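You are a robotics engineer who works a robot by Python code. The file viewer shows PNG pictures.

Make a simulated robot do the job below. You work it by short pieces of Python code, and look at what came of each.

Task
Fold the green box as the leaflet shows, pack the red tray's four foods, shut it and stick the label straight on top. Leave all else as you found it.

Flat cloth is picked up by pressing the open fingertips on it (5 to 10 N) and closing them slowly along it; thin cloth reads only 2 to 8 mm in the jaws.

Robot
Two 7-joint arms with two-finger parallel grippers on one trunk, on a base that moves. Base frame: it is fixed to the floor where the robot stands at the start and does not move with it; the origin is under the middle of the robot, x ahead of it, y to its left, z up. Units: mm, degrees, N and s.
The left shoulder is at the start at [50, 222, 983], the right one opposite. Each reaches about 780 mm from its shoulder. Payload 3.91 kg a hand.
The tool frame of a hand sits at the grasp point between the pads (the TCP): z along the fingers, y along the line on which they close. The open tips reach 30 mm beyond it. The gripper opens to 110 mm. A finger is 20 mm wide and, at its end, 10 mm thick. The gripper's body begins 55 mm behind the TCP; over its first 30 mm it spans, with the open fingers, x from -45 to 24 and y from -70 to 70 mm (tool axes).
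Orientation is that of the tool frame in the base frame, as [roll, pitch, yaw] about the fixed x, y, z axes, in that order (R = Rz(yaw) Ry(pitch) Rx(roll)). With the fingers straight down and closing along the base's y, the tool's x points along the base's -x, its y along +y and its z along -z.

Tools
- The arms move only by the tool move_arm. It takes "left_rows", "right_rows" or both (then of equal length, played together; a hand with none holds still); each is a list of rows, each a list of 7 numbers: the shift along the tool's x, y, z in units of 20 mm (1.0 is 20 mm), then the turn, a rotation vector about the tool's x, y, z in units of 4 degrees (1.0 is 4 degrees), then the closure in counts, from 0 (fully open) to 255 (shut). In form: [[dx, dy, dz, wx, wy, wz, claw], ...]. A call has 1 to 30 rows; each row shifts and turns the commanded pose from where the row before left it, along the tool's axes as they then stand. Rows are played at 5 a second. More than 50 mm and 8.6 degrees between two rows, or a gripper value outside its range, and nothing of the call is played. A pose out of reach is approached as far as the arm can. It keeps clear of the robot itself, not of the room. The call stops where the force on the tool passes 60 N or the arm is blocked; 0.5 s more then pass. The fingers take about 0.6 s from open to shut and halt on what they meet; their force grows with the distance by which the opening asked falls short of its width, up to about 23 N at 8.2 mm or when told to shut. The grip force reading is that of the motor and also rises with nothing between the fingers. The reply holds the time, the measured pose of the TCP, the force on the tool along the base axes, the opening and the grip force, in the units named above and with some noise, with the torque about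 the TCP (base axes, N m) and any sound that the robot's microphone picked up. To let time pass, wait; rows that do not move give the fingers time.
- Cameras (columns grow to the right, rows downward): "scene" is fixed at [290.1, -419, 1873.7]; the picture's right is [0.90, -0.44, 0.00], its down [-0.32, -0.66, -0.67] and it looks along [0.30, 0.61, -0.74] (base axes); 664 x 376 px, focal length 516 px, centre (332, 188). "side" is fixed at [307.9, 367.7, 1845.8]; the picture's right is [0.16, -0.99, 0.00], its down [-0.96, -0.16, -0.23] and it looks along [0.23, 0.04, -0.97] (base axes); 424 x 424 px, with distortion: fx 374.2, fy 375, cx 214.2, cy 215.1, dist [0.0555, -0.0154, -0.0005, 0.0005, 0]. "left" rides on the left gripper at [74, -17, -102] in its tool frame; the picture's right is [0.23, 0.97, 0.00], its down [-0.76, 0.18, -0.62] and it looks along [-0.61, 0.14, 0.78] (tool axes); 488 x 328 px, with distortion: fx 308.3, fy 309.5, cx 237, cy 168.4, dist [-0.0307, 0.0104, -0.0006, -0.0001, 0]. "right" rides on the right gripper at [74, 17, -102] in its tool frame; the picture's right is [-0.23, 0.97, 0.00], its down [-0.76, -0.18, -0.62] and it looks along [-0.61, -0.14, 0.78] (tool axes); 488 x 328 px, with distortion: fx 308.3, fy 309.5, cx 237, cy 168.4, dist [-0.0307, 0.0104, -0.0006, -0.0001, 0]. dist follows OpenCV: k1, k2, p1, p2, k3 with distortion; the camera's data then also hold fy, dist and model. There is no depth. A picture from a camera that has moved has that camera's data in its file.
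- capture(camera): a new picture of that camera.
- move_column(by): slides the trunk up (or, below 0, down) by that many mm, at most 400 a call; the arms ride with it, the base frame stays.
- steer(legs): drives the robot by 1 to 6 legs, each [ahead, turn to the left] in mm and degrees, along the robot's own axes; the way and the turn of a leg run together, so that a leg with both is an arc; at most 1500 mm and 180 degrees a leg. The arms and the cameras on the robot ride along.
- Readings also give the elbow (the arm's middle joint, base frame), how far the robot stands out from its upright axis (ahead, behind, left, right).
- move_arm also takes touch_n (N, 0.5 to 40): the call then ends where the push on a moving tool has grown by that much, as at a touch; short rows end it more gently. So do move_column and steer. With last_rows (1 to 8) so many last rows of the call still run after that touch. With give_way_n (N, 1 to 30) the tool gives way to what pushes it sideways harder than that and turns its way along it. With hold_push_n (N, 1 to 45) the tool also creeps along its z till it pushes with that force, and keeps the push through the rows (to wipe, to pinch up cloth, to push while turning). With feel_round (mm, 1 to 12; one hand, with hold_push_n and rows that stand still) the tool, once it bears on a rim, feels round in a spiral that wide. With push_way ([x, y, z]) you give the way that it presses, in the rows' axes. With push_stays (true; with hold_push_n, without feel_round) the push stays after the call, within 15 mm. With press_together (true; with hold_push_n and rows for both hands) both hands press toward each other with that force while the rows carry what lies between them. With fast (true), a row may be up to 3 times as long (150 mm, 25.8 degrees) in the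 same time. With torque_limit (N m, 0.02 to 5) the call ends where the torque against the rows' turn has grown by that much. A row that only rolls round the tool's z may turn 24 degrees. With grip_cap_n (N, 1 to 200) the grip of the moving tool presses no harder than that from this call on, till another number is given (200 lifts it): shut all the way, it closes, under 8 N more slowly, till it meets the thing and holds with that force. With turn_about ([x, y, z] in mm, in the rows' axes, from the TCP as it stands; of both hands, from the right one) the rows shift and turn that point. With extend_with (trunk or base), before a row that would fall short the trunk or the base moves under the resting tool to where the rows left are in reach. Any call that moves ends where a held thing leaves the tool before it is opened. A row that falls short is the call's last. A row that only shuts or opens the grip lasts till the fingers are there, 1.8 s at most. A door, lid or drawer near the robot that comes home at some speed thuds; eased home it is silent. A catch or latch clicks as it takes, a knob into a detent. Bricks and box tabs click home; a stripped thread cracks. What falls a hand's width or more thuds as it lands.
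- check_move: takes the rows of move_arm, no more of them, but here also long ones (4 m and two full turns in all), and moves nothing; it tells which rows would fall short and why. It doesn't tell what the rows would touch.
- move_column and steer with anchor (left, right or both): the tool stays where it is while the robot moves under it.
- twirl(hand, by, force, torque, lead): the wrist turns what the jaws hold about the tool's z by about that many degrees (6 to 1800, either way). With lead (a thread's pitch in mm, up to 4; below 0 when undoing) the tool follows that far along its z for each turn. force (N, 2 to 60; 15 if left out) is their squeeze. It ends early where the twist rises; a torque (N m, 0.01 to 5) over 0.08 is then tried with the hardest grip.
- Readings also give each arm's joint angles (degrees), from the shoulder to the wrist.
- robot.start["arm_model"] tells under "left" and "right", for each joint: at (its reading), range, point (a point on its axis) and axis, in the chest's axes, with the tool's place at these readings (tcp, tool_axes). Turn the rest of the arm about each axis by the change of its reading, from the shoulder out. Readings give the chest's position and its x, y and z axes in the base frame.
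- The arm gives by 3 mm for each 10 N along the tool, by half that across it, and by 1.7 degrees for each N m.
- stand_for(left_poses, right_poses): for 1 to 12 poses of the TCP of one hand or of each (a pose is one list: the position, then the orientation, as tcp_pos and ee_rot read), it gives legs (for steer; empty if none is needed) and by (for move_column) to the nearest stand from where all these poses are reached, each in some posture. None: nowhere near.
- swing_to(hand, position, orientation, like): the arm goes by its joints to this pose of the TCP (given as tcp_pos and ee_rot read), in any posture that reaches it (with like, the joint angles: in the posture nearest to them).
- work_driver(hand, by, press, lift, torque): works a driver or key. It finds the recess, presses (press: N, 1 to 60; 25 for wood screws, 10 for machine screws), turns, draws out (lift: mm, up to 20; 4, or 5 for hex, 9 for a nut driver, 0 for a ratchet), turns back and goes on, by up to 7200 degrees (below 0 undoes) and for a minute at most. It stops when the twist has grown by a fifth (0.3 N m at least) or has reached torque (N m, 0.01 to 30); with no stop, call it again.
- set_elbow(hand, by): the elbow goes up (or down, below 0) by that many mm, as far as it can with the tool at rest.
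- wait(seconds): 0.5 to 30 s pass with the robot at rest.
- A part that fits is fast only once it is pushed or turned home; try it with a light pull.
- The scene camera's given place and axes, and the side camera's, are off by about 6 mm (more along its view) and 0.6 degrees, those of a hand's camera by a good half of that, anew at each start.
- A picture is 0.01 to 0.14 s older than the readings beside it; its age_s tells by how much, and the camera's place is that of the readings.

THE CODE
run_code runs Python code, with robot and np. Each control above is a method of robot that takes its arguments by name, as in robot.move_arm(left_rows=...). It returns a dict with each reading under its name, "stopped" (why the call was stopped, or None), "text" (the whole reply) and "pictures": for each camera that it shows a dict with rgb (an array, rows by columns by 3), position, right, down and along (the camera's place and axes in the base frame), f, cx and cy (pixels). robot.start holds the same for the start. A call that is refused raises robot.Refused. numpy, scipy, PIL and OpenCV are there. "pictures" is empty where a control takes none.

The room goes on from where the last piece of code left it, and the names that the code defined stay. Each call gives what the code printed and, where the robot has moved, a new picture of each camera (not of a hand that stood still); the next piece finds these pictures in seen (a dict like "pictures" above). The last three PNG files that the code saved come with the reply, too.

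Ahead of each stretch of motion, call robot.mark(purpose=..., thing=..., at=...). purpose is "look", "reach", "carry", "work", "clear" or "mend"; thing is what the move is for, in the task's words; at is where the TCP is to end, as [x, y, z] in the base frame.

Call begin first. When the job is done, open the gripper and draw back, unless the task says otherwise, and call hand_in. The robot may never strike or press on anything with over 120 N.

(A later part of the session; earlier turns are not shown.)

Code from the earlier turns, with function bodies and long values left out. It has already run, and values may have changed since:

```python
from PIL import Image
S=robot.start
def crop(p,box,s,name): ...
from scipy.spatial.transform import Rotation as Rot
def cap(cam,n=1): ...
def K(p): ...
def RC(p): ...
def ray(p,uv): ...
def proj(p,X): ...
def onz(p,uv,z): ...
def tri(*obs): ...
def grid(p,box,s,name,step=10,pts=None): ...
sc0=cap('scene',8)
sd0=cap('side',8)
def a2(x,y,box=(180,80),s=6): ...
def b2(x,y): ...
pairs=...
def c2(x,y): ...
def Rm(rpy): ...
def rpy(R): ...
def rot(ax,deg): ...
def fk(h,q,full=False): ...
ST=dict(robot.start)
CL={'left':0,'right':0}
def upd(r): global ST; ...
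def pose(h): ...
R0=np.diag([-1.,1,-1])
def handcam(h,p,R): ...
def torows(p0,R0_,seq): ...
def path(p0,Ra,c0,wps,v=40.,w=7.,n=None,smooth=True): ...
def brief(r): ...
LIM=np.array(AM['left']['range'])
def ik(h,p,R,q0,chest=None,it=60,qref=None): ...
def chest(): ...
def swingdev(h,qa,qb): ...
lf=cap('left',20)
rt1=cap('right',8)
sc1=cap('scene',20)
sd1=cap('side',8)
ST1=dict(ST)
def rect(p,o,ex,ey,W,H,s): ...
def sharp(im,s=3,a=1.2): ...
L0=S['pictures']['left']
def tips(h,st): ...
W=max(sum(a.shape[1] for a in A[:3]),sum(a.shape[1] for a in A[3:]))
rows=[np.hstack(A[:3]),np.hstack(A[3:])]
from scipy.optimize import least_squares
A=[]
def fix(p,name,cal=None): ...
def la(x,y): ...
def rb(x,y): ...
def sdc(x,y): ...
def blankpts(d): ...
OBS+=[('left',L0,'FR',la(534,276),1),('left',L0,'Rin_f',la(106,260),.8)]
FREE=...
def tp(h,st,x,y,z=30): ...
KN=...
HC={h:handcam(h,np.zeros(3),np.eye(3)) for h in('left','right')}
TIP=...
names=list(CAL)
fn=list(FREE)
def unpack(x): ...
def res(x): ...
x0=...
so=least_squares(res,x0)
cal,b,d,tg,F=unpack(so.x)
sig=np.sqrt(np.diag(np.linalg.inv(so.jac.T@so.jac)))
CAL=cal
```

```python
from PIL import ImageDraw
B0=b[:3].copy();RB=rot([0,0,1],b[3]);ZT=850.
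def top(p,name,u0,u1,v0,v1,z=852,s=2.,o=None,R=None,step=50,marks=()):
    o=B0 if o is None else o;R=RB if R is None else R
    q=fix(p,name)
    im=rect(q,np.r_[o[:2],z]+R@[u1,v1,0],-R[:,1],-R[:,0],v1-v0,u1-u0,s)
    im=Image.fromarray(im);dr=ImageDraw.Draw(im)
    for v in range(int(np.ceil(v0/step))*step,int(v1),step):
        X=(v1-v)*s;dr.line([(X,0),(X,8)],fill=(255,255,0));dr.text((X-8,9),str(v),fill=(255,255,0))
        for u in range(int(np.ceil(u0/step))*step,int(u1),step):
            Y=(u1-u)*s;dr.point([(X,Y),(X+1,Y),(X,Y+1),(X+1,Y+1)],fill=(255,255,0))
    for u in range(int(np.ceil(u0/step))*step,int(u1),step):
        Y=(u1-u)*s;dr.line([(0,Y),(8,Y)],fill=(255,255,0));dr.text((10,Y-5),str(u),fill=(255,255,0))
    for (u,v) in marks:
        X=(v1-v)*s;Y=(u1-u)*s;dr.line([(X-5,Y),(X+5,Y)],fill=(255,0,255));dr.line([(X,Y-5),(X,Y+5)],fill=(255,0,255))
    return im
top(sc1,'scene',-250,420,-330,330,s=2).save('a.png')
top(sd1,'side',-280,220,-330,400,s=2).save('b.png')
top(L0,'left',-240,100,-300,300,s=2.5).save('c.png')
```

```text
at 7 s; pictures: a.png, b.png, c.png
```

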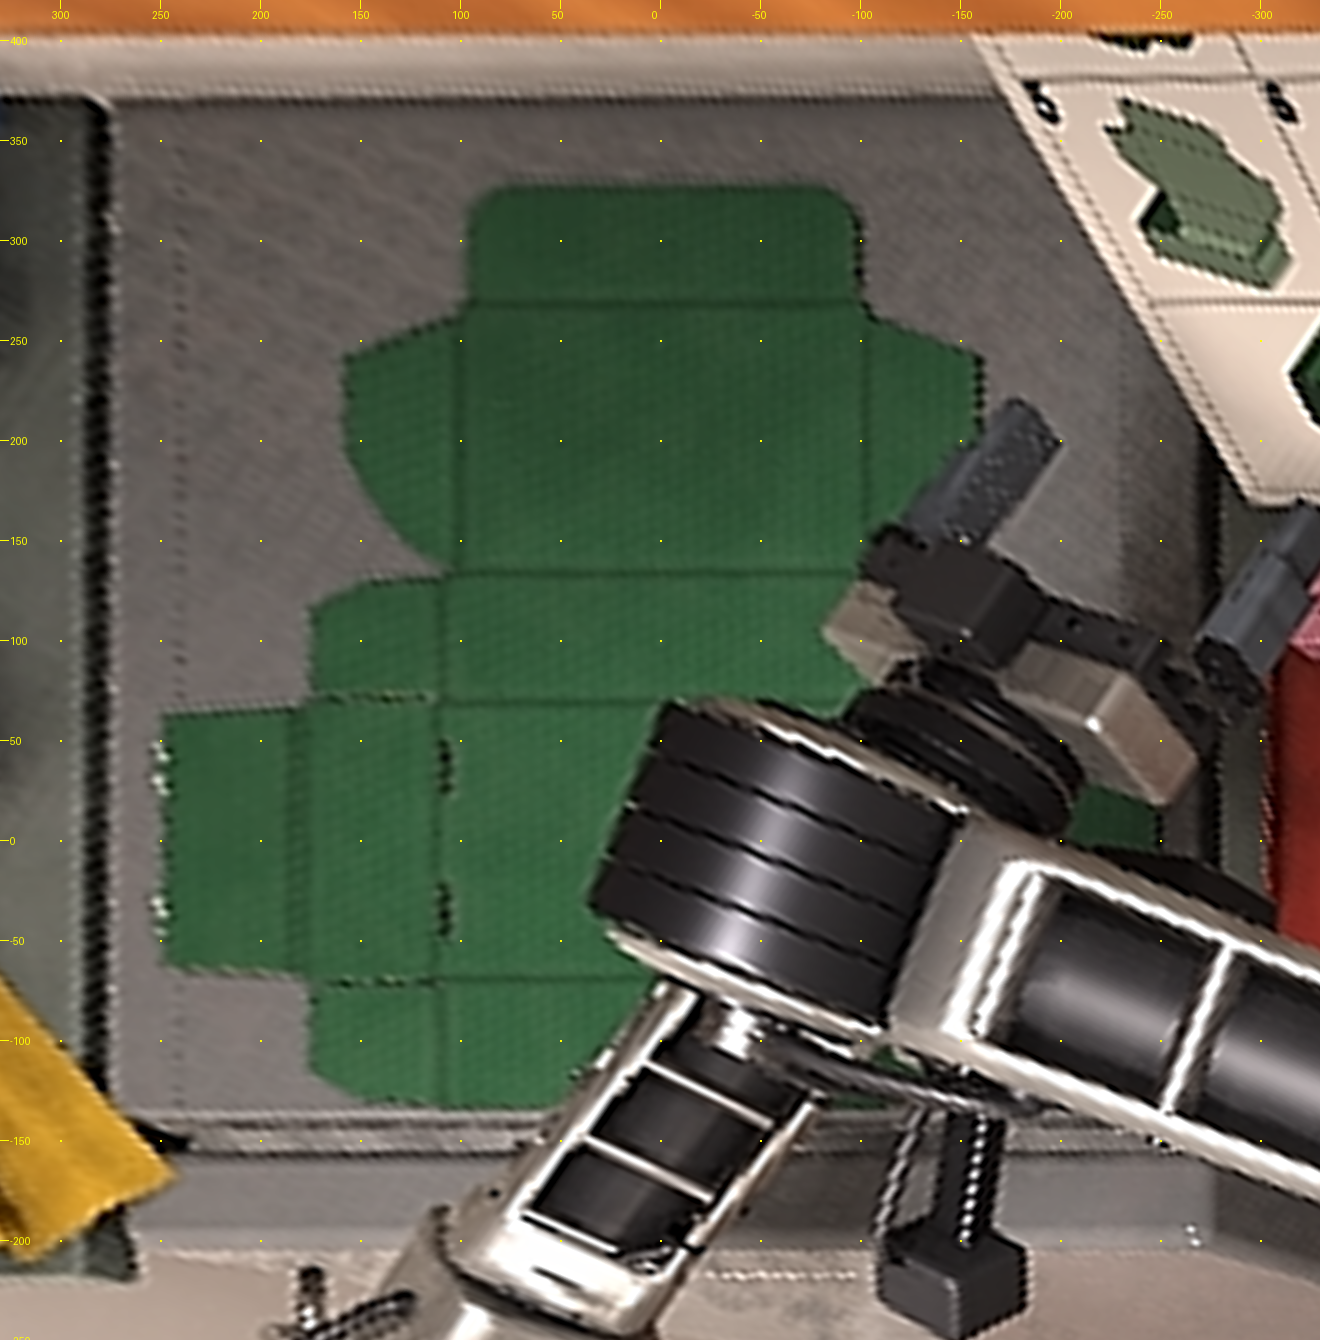

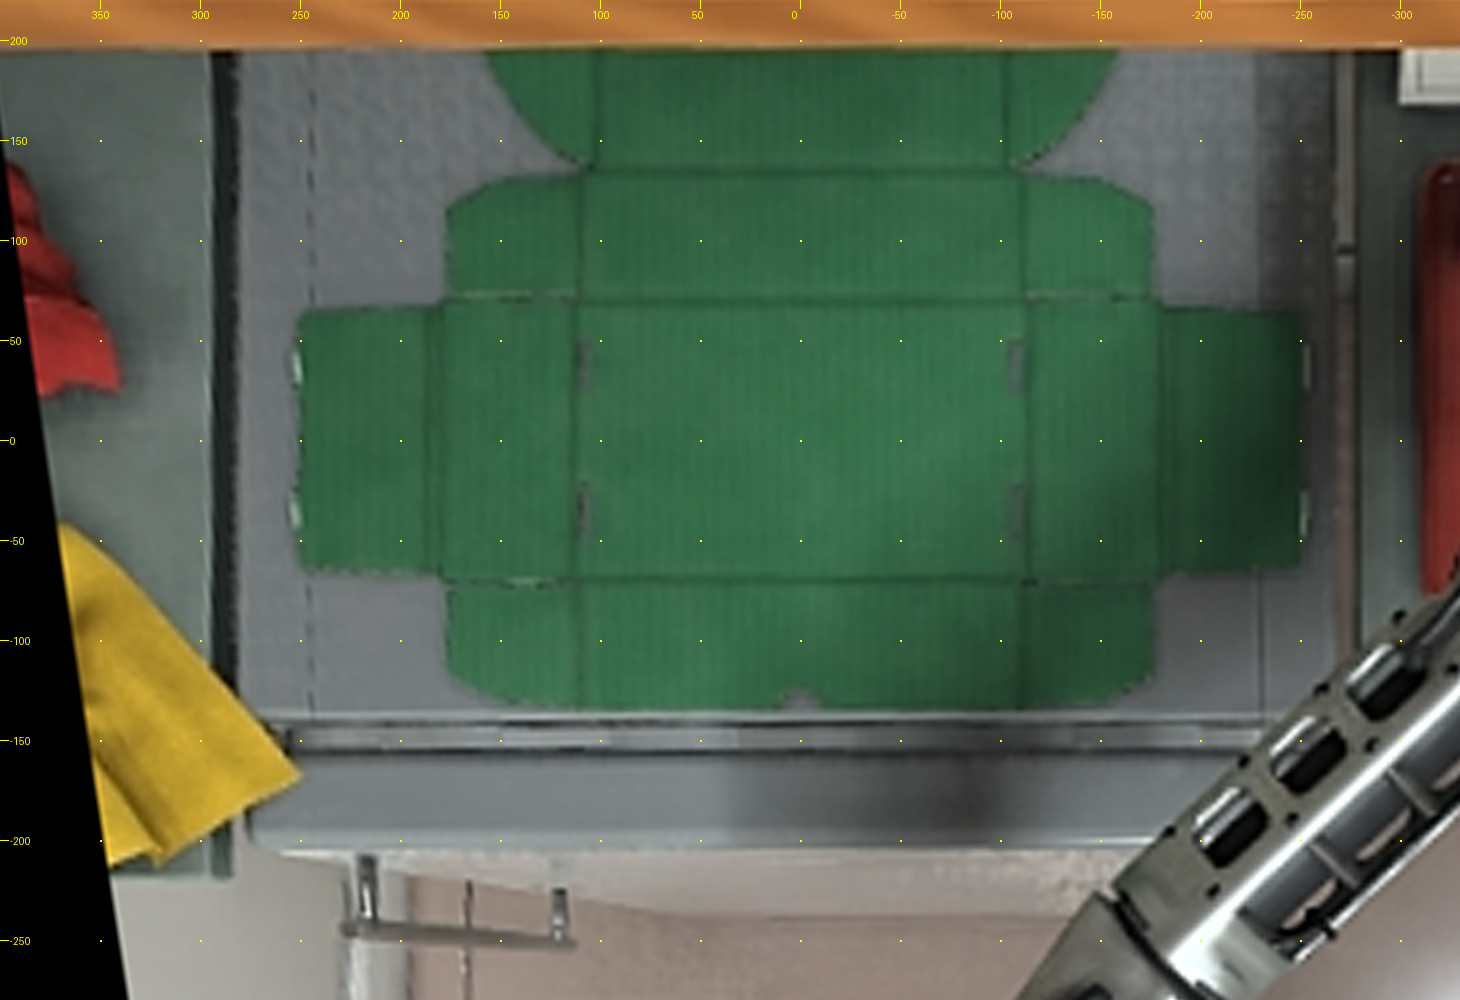

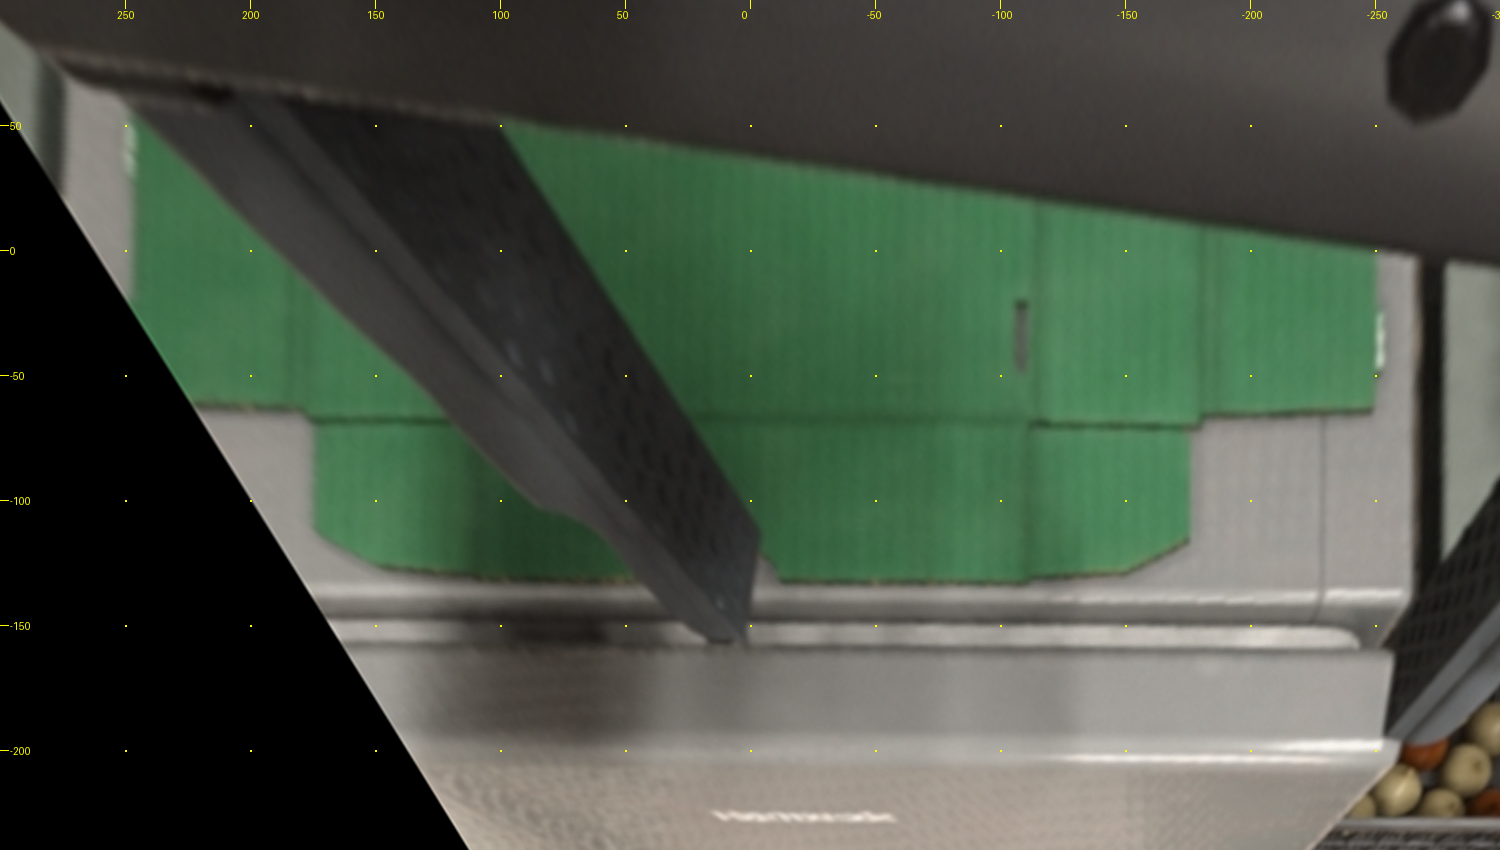

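```python
def W(u,v,z=0): return np.r_[B0[:2],ZT]+RB@np.array([u,v,z],float)
def Bf(X): return (np.asarray(X,float)-np.r_[B0[:2],ZT])@RB
sdF=fix(sd0,'side');scF=fix(sc0,'scene');rtF=fix(rt1,'right')
grid(sd1,(200,330,400,424),6,'a.png')
for z in (100,300,450): print(z,[onz(fix(sd1,'side'),uv,z).round() for uv in[(246,364),(275,358),(345,370)]])
T={'halwa1':[(scF,c2(348,148)),(sdF,sdc(135,263))],'halwa2':[(scF,c2(412,210)),(sdF,sdc(266,267))],'halwa3':[(scF,c2(480,178)),(sdF,sdc(270,186))],'halwa4':[(scF,c2(415,104)),(sdF,sdc(140,182))],
'dates1':[(scF,c2(268,230)),(sdF,sdc(196,390))],'dates2':[(scF,c2(418,302)),(sdF,sdc(364,333))],'dates3':[(scF,c2(215,290)),(sdF,sdc(243,487))],
'sam1':[(scF,c2(626,746)),(sdF,sdc(883,476)),(rtF,rb(430,620))],'sam2':[(scF,c2(729,688)),(sdF,sdc(883,358)),(rtF,rb(470,735))],'sam3':[(scF,c2(748,806)),(sdF,sdc(990,425)),(rtF,rb(343,706))]}
for k,o in T.items():
    X,e=tri(*o);print(k,Bf(X).round(1),e)
for k,X in zip(fn,F): print(k,Bf(X).round(1))
print('robot',Bf([1.4,-2.1,0]))
for uv in [(118,80),(275,27)]: print('shelf at wall',Bf(onz(scF,uv,850)))
top(sd0,'side',-150,200,-780,-260,z=875,s=2.6).save('b.png')
top(sc0,'scene',-150,200,-780,-260,z=875,s=2.6).save('c.png')
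```

```text
100 [array([ 70., 184., 100.]), array([116.,  62., 100.]), array([ 119., -242.,  100.])]
300 [array([ 97., 204., 300.]), array([137.,  96., 300.]), array([ 141., -174.,  300.])]
450 [array([117., 219., 450.]), array([154., 121., 450.]), array([ 157., -122.,  450.])]
halwa1 [  89.  -330.1   16.1] [2.4, 2.4]
halwa2 [  84.3 -388.6   30.1] [1.1, 1.1]
halwa3 [ 123.7 -391.2   30. ] [1.1, 1.1]
halwa4 [ 127.1 -331.9   25.5] [0.6, 0.6]
dates1 [  24.1 -356.3   25. ] [3.5, 3.5]
dates2 [  54.9 -433.2   27.4] [0.5, 0.5]
dates3 [ -21.1 -376.1   31.5] [1.9, 1.9]
sam1 [  -6.4 -662.9   21.4] [1.4, 0.8, 1.6]
sam2 [  47.6 -667.    25. ] [1.1, 0.6, 1.0]
sam3 [  18.1 -711.5   22.5] [1.0, 0.8, 1.0]
lab1 [ -40.5 -486.7   82.2]
lab2 [ -59.  -560.4   82.1]
lab3 [  52.  -588.7   83.6]
lab4 [  70.  -514.3   83.6]
chaat [ 100.2 -661.1   37.1]
lfR [ 165.4 -719.5    8.4]
lfL [ 165.3 -299.7    8.3]
dispBL [ 100.2 -501.4   80.7]
robot [-627.93 -534.8  -850.  ]
shelf at wall [-218.67  546.26    0.  ]
shelf at wall [363.34 536.13   0.  ]
at 7 s; pictures: a.png, b.png, c.png
```

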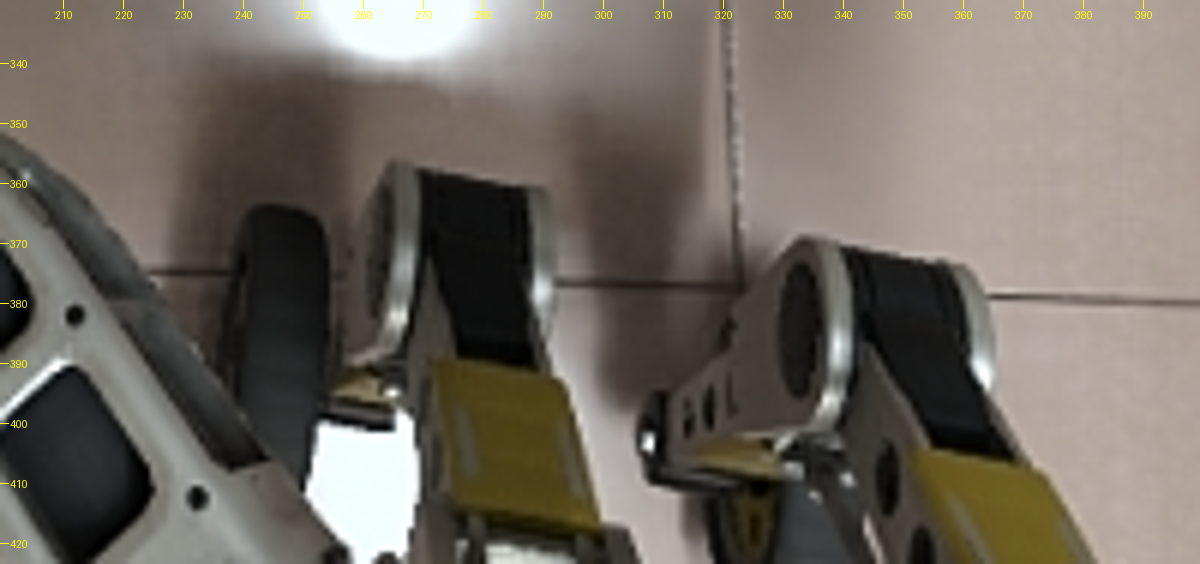

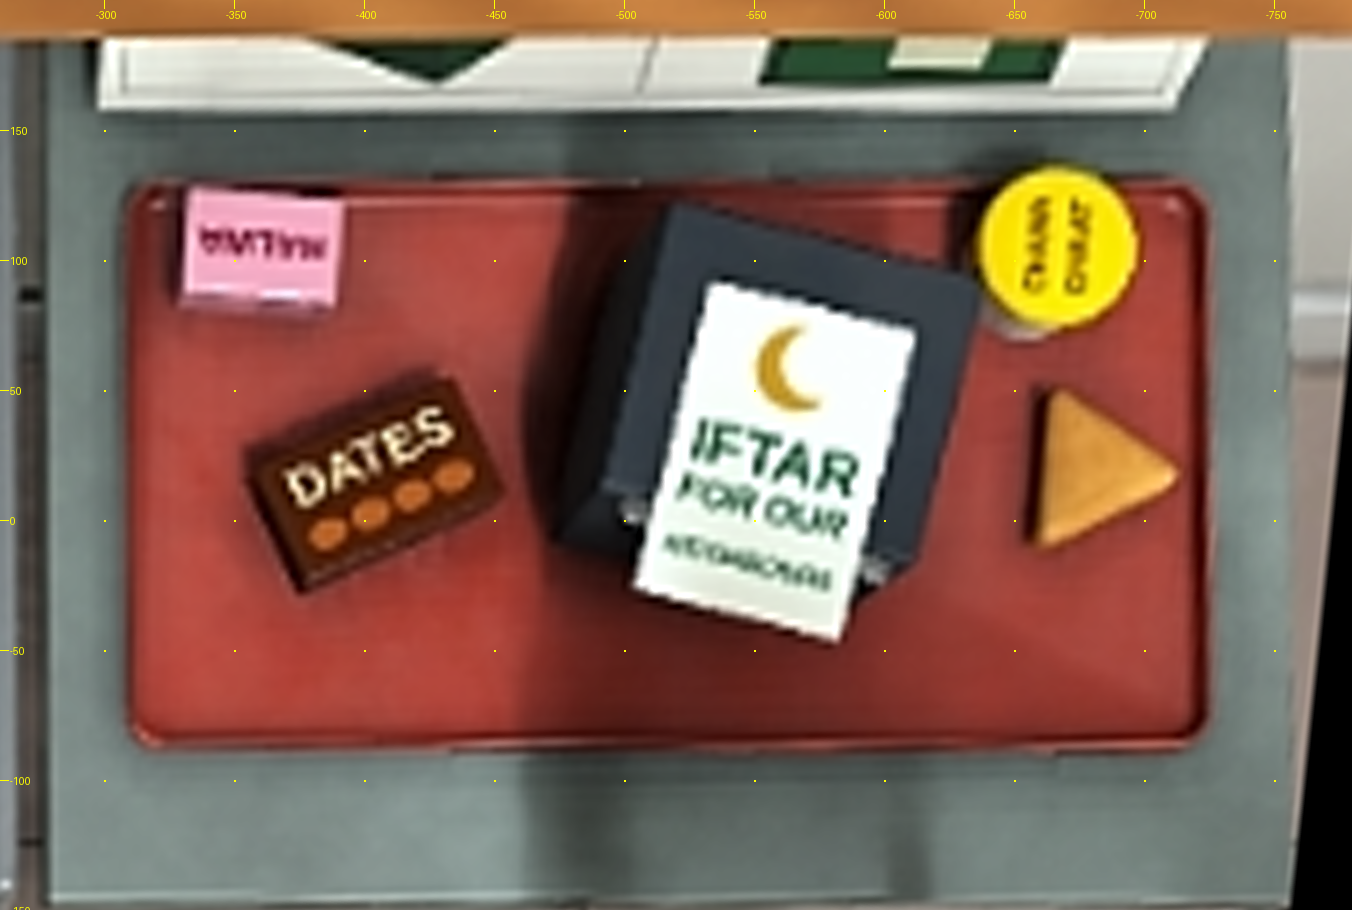

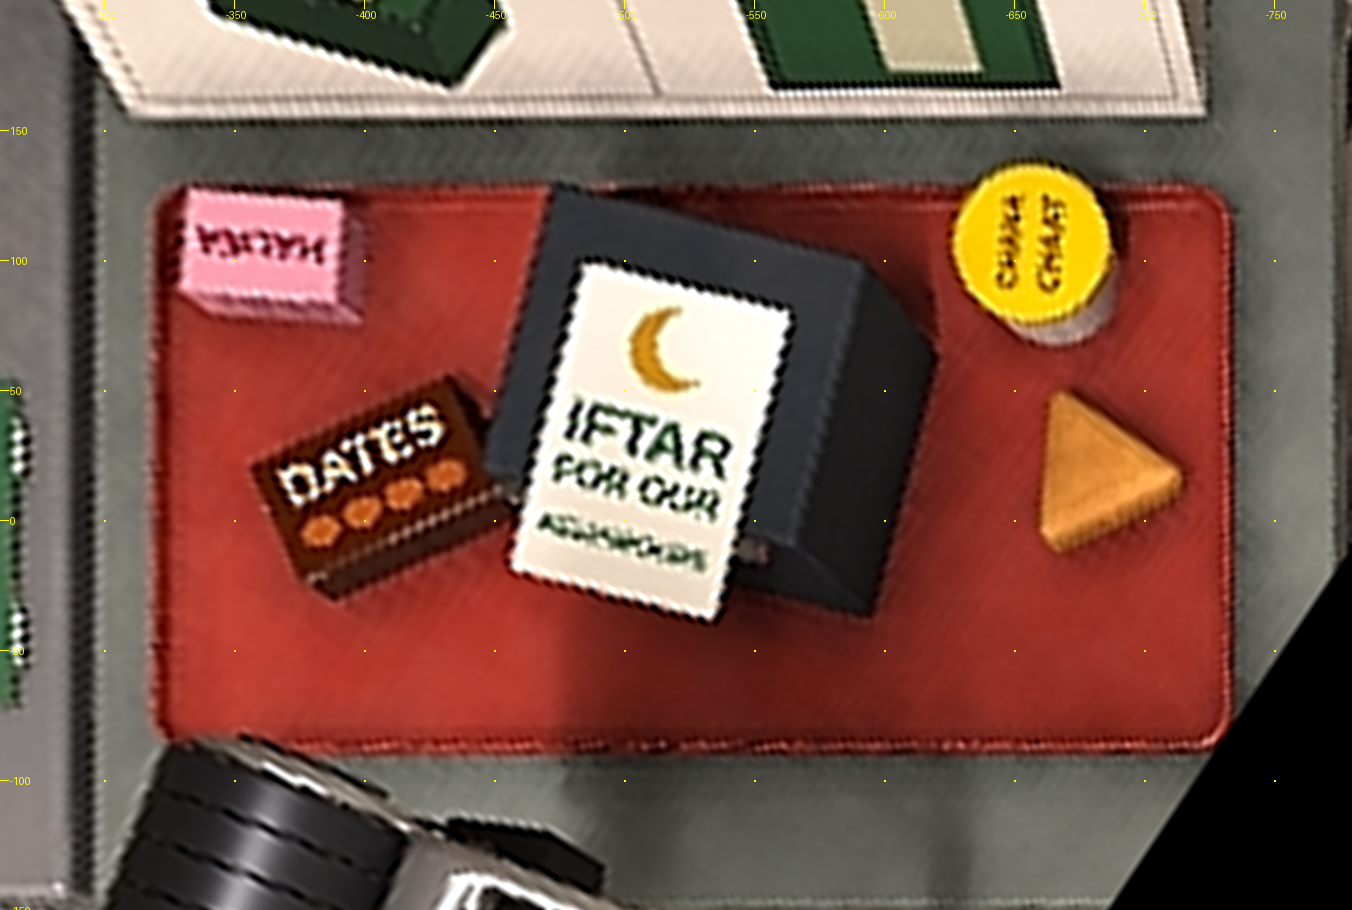

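```python
np.set_printoptions(precision=1)
def ori(yaw=0,lean=0,to=180):
    """box-frame orientation: yaw about vertical, then the hand's top leans by 'lean' toward azimuth 'to'"""
    d=np.array([np.cos(np.radians(to)),np.sin(np.radians(to)),0])
    return rot(np.cross([0,0,1],d),lean)@rot([0,0,1],yaw)@R0
def tcp_of(tip,R,off=(0,0,30)): return np.array(tip,float)-R@np.array(off,float)
NAT=np.array([50,30,-40,80,60,-70,0.])
def bestik(h,p,R):
    best=None
    for ref in([30,20,-20,80,30,-70,0],[55,35,-50,80,70,-70,0],[85,40,-80,80,90,-80,0]):
        q,e1,e2=ik(h,p,R,ref,qref=np.array(ref,float),it=35)
        m=np.minimum(q-LIM[:,0],LIM[:,1]-q).min()
        sc=m-10*(e1+e2)
        if best is None or sc>best[0]:best=(sc,q,e1,e2)
    return best
tests=[('left','hold',(0,60,2),ori(0,35,90)),('right','front0',(-80,-40,0),ori(90)),('right','front1',(10,-40,45),ori(90)),
('right','flap',(215,-105,0),ori(0,30,180)),('right','ear',(-85,-160,15),ori(0,10,-90)),('right','earB',(85,-160,15),ori(0,20,-90)),('right','side0',(0,-195,0),ori(0)),('right','side1',(0,-110,20),ori(0)),
('left','side0',(0,195,0),ori(0)),('left','side1',(0,110,20),ori(0)),('right','hold',(0,-60,2),ori(0,35,-90)),('right','chaat',(100,-661,10),ori(0,0)),('right','chaat',(100,-661,10),ori(-20,15,150)),('right','sam',(20,-680,5),ori(0,0)),('right','halwa',(105,-360,5),ori(0,0)),
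('right','label',(-35,-528,82),ori(-14,90,166)@rot([0,0,1],90)),('right','label',(-35,-528,82),ori(-14,90,166)@rot([0,0,1],-90)),('right','stick',(-45,-18,80),ori(0,80,180)@rot([0,0,1],90)),('right','stick',(-45,-18,80),ori(0,80,180)@rot([0,0,1],-90))]
for su,sv,cz in[(-440,-120,333),(-440,-190,333)]:
    print('stand',su,sv,cz)
    for h,n,tip,R in tests:
        sc,q,e1,e2=bestik(h,tcp_of(tip,R)-[su,sv,cz],R);print('  ',h,n,q.round(),round(e1),round(e2),round(sc))
```

```text
stand -440 -120 333
   left hold [ 63.  58. -82.  95. 107. -57.  25.] 0 0 49
   right front0 [ 77.   0. -97.  89.  77. -82.  -0.] 0 0 23
   right front1 [ 82.  -3. -93.  69.  83. -85. -18.] 0 0 20
   right flap [ 75.  -6. -93.  38.  57. -58.  55.] 0 0 17
   right ear [ 67.  31. -85. 114.  71. -81.  81.] 0 0 30
   right earB [ 73.  22. -83.  71.  89. -70.  46.] 0 0 45
   right side0 [ 73.  26. -89.  93.  74. -84.  68.] 0 0 31
   right side1 [ 76.  11. -90.  84.  77. -86.  73.] 0 0 29
   left side0 [ 73.  61. -89.  97.  80. -78.  38.] 0 0 37
   left side1 [ 75.  51. -88. 102.  79. -83.  51.] 0 0 32
   right hold [ 62.  23. -80.  89.  81. -57.  59.] 0 0 46
   right chaat [ 77.  41. -83.  17.  88. -80. -24.] 8 0 -65
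   right chaat [ 73.  59. -85.  54.  82. -64.  17.] 0 0 51
   right sam [ 73.  65. -85.  53.  91. -77. -12.] 0 0 38
   right halwa [ 77.  36. -88.  68.  82. -81.  33.] 0 0 34
   right label [  44.   84. -106.  122.  120.   78.   46.] 0 0 22
   right label [  54.   84. -116.  122.  -59.  -79.   46.] 0 0 22
   right stick [ 24.  -4. -85.  99. -56. -93. 166.] 0 0 6
   right stick [ 31.  -4. -90.  99. -49. -99. -10.] 0 0 16
stand -440 -190 333
   left hold [ 63.  64. -82.  89. 114. -62.  12.] 0 0 50
   right front0 [ 76. -14. -97.  72.  79. -82.  -3.] 0 0 9
   right front1 [ 82. -19. -92.  48.  84. -85. -22.] 0 0 4
   right flap [ 65. -23. -39.  19.   7. -61.  43.] 30 2 -319
   right ear [ 67.  18. -86. 106.  69. -83.  86.] 0 0 32
   right earB [ 73.  11. -84.  64.  87. -70.  49.] 0 0 34
   right side0 [ 74.  13. -90.  84.  75. -85.  72.] 0 0 30
   right side1 [ 77.  -3. -90.  70.  78. -86.  73.] 0 0 20
   left side0 [ 73.  67. -89.  91.  83. -76.  26.] 0 0 39
   left side1 [ 75.  60. -88. 100.  81. -81.  41.] 0 0 34
   right hold [ 62.  10. -81.  80.  78. -57.  63.] 0 0 33
   right chaat [ 76.  48. -85.  43.  87. -80.  -5.] 0 0 35
   right chaat [ 73.  60. -86.  69.  75. -66.  33.] 0 0 49
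   right sam [ 73.  67. -87.  70.  88. -76.   4.] 0 0 39
   right halwa [ 77.  27. -89.  67.  81. -81.  41.] 0 0 34
   right label [-24. -22.  28. 128.  67. -22.  18.] 0 0 1
   right label [  58.   72. -121.  128.  -54.  -92.   36.] 0 0 16
   right stick [ 30. -17. -89.  82. -50. -96. 172.] 0 0 -2
   right stick [  37.  -17.  -95.   82.  -43. -100.   -3.] 0 0 6
at 7 s; pictures: none, as the robot has not moved
```

```python
SU,SV=-440.,-120.
c,C=chest()
def at_stand(tip,R):  # pose in the present robot frame that becomes the given box-frame pose at the stand
    p=tcp_of(tip,R)-[SU,SV,0]+[0,0,ZT]
    return p,R
pr,Rr=at_stand((-90,-45,150),ori(90))
pl,Rl=at_stand((0,85,150),ori(0,35,90))
qa=np.array(ST['right_joint angles'])
for ref in([50,10,-60,90,60,-90,0],[77,0,-97,89,77,-82,0],[30,0,-20,100,20,-110,0]):
    q,e1,e2=ik('right',C.T@(pr-c),C.T@Rr,ref,qref=np.array(ref,float));print(q,e1,e2,swingdev('right',qa,q))
seq=path(*pose('left'),0,[(pl,Rl,255)])
print(len(seq),robot.check_move(left_rows=torows(*pose('left'),seq))['text'])
seq=path(*pose('right'),0,[(pr,Rr,0)])
print(len(seq),robot.check_move(right_rows=torows(*pose('right'),seq))['text'])
print(pr,pl)
```

```text
[  72.7   -3.1  -66.4   95.5   73.5 -115.     1.3] 0.35296175598540735 0.10648903795414055 (np.float64(262.0), np.float64(0.0))
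[ 90.9   1.7 -84.   95.5  91.4 -95.9   3.9] 2.150492541435022e-13 3.8487136606286256e-14 (np.float64(256.0), np.float64(0.0))
[  71.    -3.9  -64.7   95.5   71.5 -115.     0.6] 6.4908843890772525 1.9630232286541323 (np.float64(263.0), np.float64(0.0))
12 every row is in reach
13 right hand would fall short: row 13 (row 13: joint 7 at its end (1 is at the shoulder); short by 9.0 mm and 4.0 degrees; another posture of the arm reaches the last pose; with extend_with the robot looks for a place from which the rows are in reach)
[ 350.   75. 1030.] [ 440.   222.2 1024.6]
at 7 s; pictures: scene, side
```

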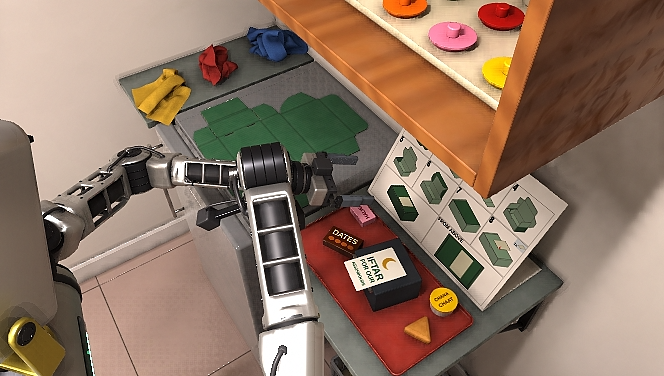

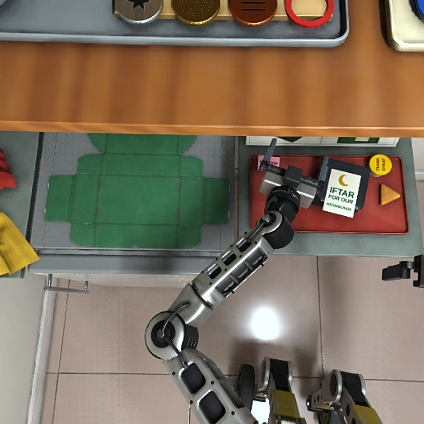

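```python
ref=np.array([88,2,-80,95,88,-99,3.])
q,e1,e2=ik('right',C.T@(pr-c),C.T@Rr,ref,qref=ref)
robot.mark(purpose='reach',thing='green box',at=pr.tolist())
try:
    r=upd(robot.swing_to(hand='right',position=pr.tolist(),orientation=rpy(Rr).tolist(),like=q.tolist()));brief(r)
except robot.Refused as e: print(e)
```

```text
t=12.0 stopped=None
 left p=[645.2, 234.7, 1062.5] rpy=[-179.9, 73.1, 169.0] F=[-0.1, -0.2, -0.2] w=109.8 g=0.0 q=[ 60.  50. -60.  95.  22. -37.  52.]
 right p=[350.1, 74.6, 1029.6] rpy=[179.9, 0.3, -90.0] F=[0.0, 0.2, -0.1] w=109.8 g=0.1 q=[ 88.   2. -81.  96.  89. -99.   4.]
at 12 s; pictures: scene, right, side
```

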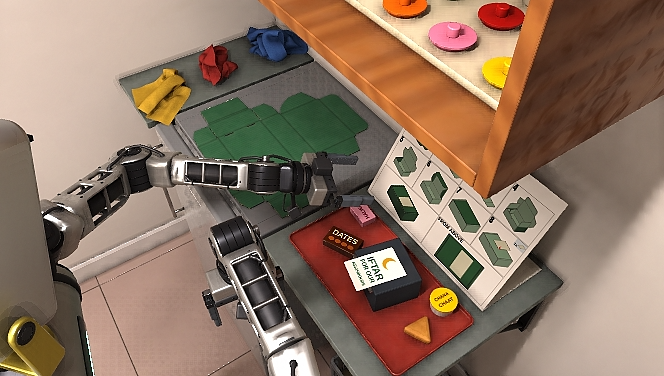

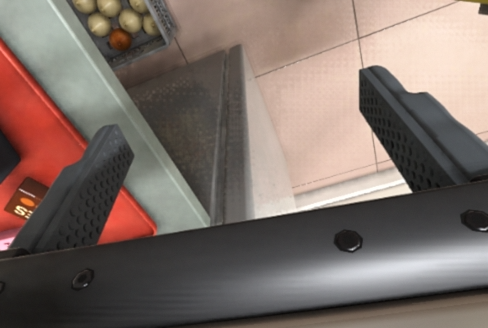

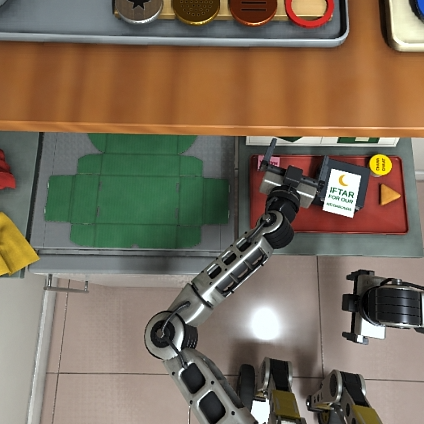

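```python
for uv in [(20,0),(70,70),(105,115)]: print(Bf(onz(rtF,uv,0)).round(),Bf(onz(rtF,uv,100)).round())
for uv in [(5,25),(60,85)]: print(Bf(onz(rtF,uv,100)).round())
print(ST['robot x, y, heading'],ST['stands out'])
```

```text
[ -394. -1410.  -850.] [ -386. -1344.  -750.]
[  -98. -1419.  -850.] [ -113. -1352.  -750.]
[  145. -1414.  -850.] [  111. -1347.  -750.]
[ -345. -1461.  -750.]
[  -78. -1436.  -750.]
[1.4, -2.1, 0.2] [688.0, 293.0, 510.0, 293.0]
at 12 s; pictures: none, as the robot has not moved
```

```python
robot.mark(purpose='reach',thing='green box',at=pl.tolist())
seq=path(*pose('left'),0,[(pl,Rl,255)])
r=upd(robot.move_arm(left_rows=torows(*pose('left'),seq)));CL['left']=255;brief(r)
x,y,hd=ST['robot x, y, heading'];s0=Bf([x,y,0]);h0=hd-b[3]
rad=SU-15-s0[0];d=SV-s0[1]-rad
legs=[[0,90-h0],[d,0],[rad*np.pi/2,-90]];print(legs)
robot.mark(purpose='reach',thing='green box',at=W(-90,-45,180).tolist())
r=upd(robot.steer(legs=[[float(a),float(t)] for a,t in legs]));print(r['text'])
x,y,hd=ST['robot x, y, heading'];print(Bf([x,y,0]),hd-b[3])
```

```text
t=14.8 stopped=None
 left p=[439.8, 222.0, 1025.4] rpy=[-144.9, 0.0, -179.8] F=[0.6, -0.7, 0.8] w=0.0 g=16.9 q=[ 67.  62. -61. 101. 110. -80.  35.]
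 right p=[350.2, 74.7, 1030.0] rpy=[180.0, 0.3, -89.9] F=[0.5, -0.2, -0.3] w=109.8 g=0.0 q=[ 88.   2. -81.  96.  89. -98.   4.]
[[0, np.float64(98.05022812556071)], [np.float64(241.86987220443996), 0], [np.float64(271.6383575638672), -90]]
time_s: 30.1
left_tcp_pos: [377.9, 803.2, 1023.5]
left_ee_rot: [-145.1, -0.1, -155.4]
left_wrist_force: [-0.2, -0.1, 0.3]
left_moment: [-0.01, -0.03, 0.01]
left_gripper_width: 0.0
left_finger_force: 15.8
left_joint angles: [66.7, 62.1, -60.7, 100.8, 109.4, -79.7, 35.2]
left_elbow: [50.1, 935.3, 1133.4]
right_tcp_pos: [357.4, 632.3, 1030.6]
right_ee_rot: [179.7, 0.1, -65.5]
right_wrist_force: [0.5, 0.7, 0.5]
right_moment: [-0.03, 0.02, -0.02]
right_gripper_width: 109.8
right_finger_force: 0.0
right_joint angles: [87.7, 1.5, -81.4, 95.2, 88.7, -98.7, 3.3]
right_elbow: [476.5, 372.7, 1175.3]
trunk travel left (down, up): [-427.0, 55.0]
robot x, y, heading: [75.2, 418.9, 24.4]
stands out: [487.0, 293.0, 547.0, 293.0]
chest position: [71.0, 418.6, 1185.4]
chest axes: [[0.9099, 0.4148, 0.0002], [-0.4148, 0.9099, 0.0001], [-0.0002, -0.0002, 1.0]]
stops so far: 1
stopped in leg 3: the robot was blocked (base on something outside, ahead, 0.43 m up); the commanded pose is now the measured one
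[-494.5 -128.7 -850. ] 16.149771874439296
at 30 s; pictures: scene, right, left, side
```

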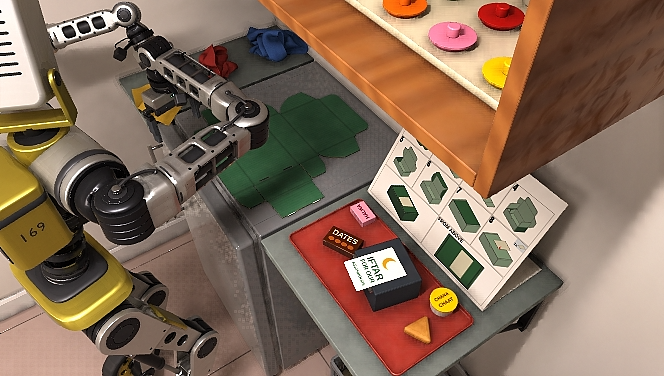

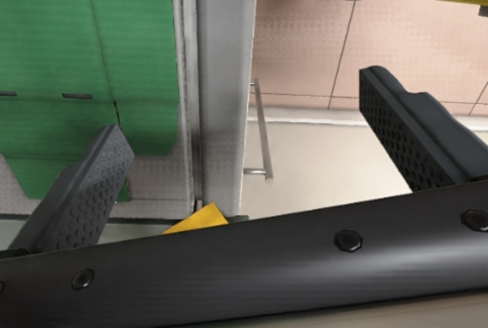

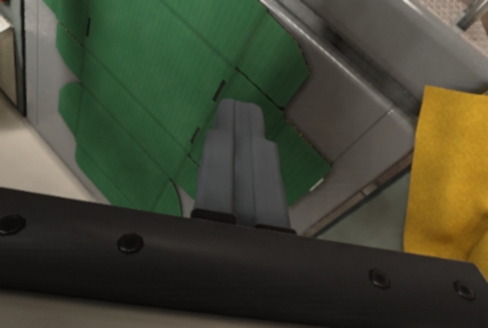

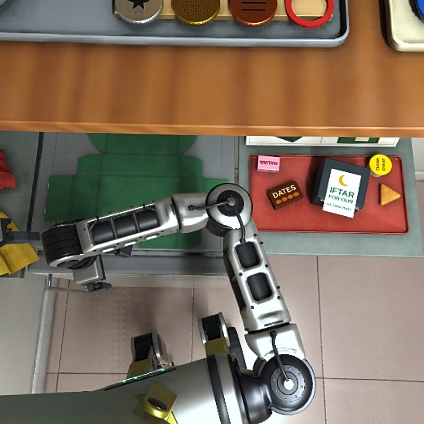

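```python
sc2=cap('scene',4);sd2=cap('side',4);rt2=cap('right',6);lf2=cap('left',6);ST2=dict(ST)
grid(sc2,(60,190,330,376),4,'a.png');grid(sd2,(100,250,280,410),6,'b.png')
```

```text
at 30 s; pictures: a.png, b.png
```

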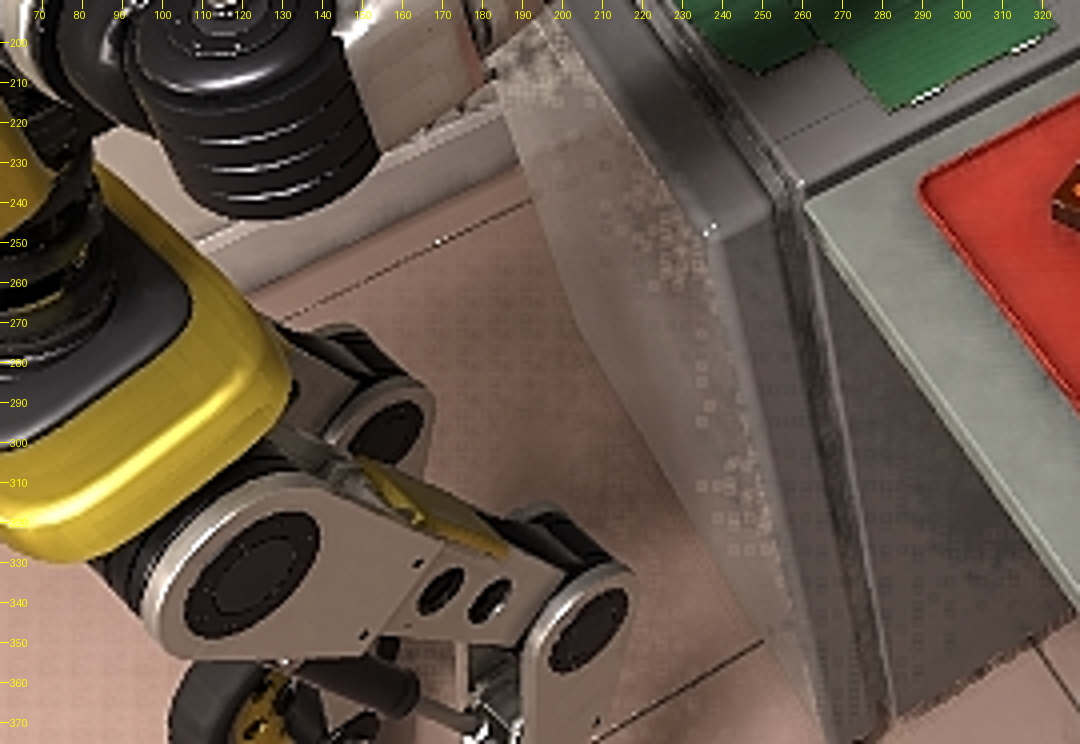

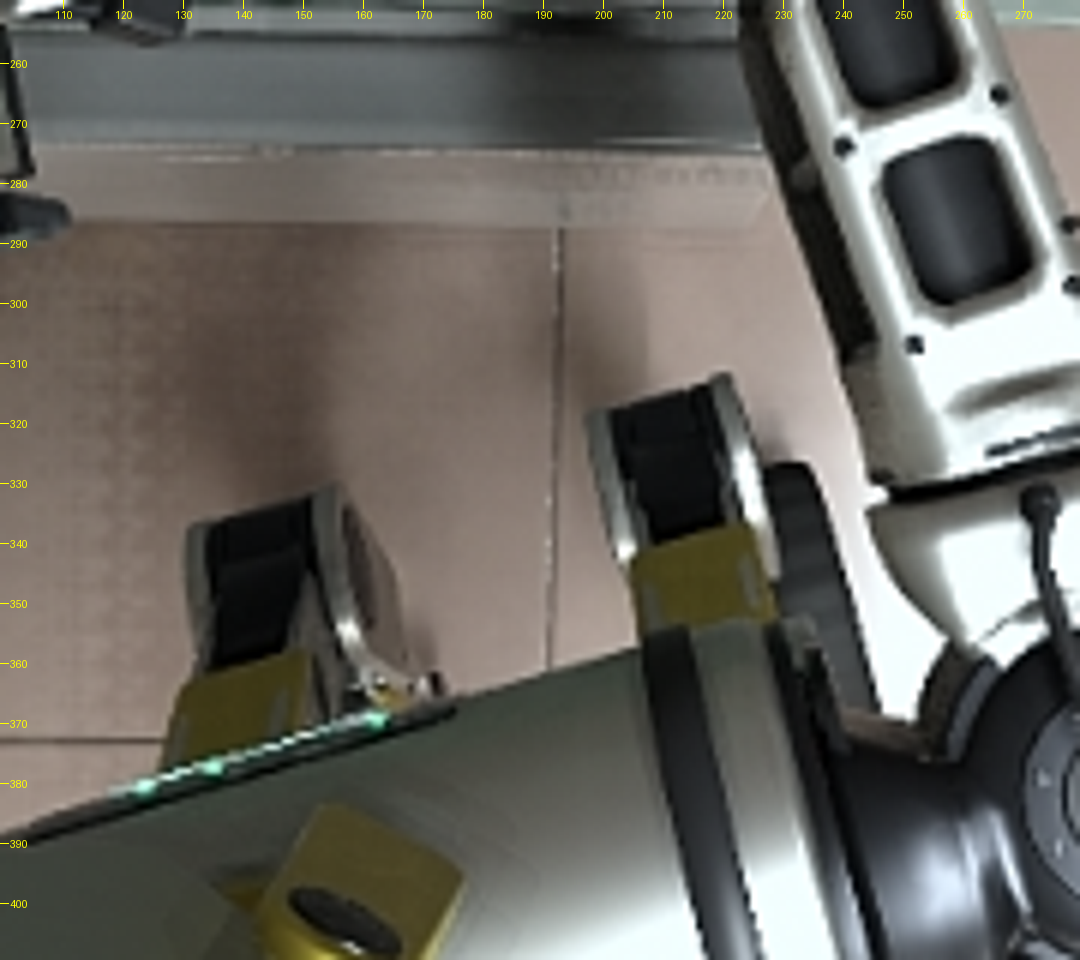

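```python
robot.mark(purpose='mend',thing='green box',at=W(-130,-30,180).tolist())
r=upd(robot.steer(legs=[[8.,-13.]]));print(r['text'])
x,y,hd=ST['robot x, y, heading'];print(Bf([x,y,0]),hd-b[3])
sc3=cap('scene',4);sd3=cap('side',4);rt3=cap('right',8);lf3=cap('left',8);ST3=dict(ST)
MK=[(u,v) for u in(-69.5,69.5) for v in(-112.5,112.5)]+[(-134,-110),(-134,110),(-134,-10),(-134,10),(-63.6,-250),(63.6,-250),(-63.6,250),(63.6,250),(134,102),(269,102)]
top(rt3,'right',-230,150,-200,300,s=2.6,marks=MK).save('a.png');top(lf3,'left',-230,300,-200,300,s=2.2,marks=MK).save('b.png')
```

```text
time_s: 35.4
left_tcp_pos: [428.1, 763.5, 1024.1]
left_ee_rot: [-145.0, -0.1, -162.6]
left_wrist_force: [0.2, -0.5, -0.1]
left_moment: [0.0, -0.01, 0.01]
left_gripper_width: 0.0
left_finger_force: 16.6
left_joint angles: [66.7, 62.1, -60.7, 100.8, 109.4, -79.7, 35.2]
left_elbow: [120.0, 935.2, 1132.6]
right_tcp_pos: [386.1, 596.8, 1029.6]
right_ee_rot: [179.7, 0.0, -72.6]
right_wrist_force: [0.1, -0.6, 0.2]
right_moment: [0.0, 0.02, 0.0]
right_gripper_width: 109.8
right_finger_force: 0.0
right_joint angles: [87.7, 1.5, -81.4, 95.2, 88.7, -98.7, 3.3]
right_elbow: [472.7, 323.2, 1173.8]
trunk travel left (down, up): [-427.0, 55.0]
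robot x, y, heading: [72.5, 421.4, 17.2]
stands out: [487.0, 293.0, 546.0, 293.0]
chest position: [73.9, 420.9, 1186.7]
chest axes: [[0.9546, 0.2977, -0.0005], [-0.2977, 0.9546, 0.0002], [0.0005, 0.0, 1.0]]
stops so far: 2
stopped in leg 1: the robot was blocked (base on something outside, ahead, 0.04 m up); the commanded pose is now the measured one
[-496.8 -125.9 -850. ] 8.949771874439294
at 35 s; pictures: scene, right, left, side, a.png, b.png
```

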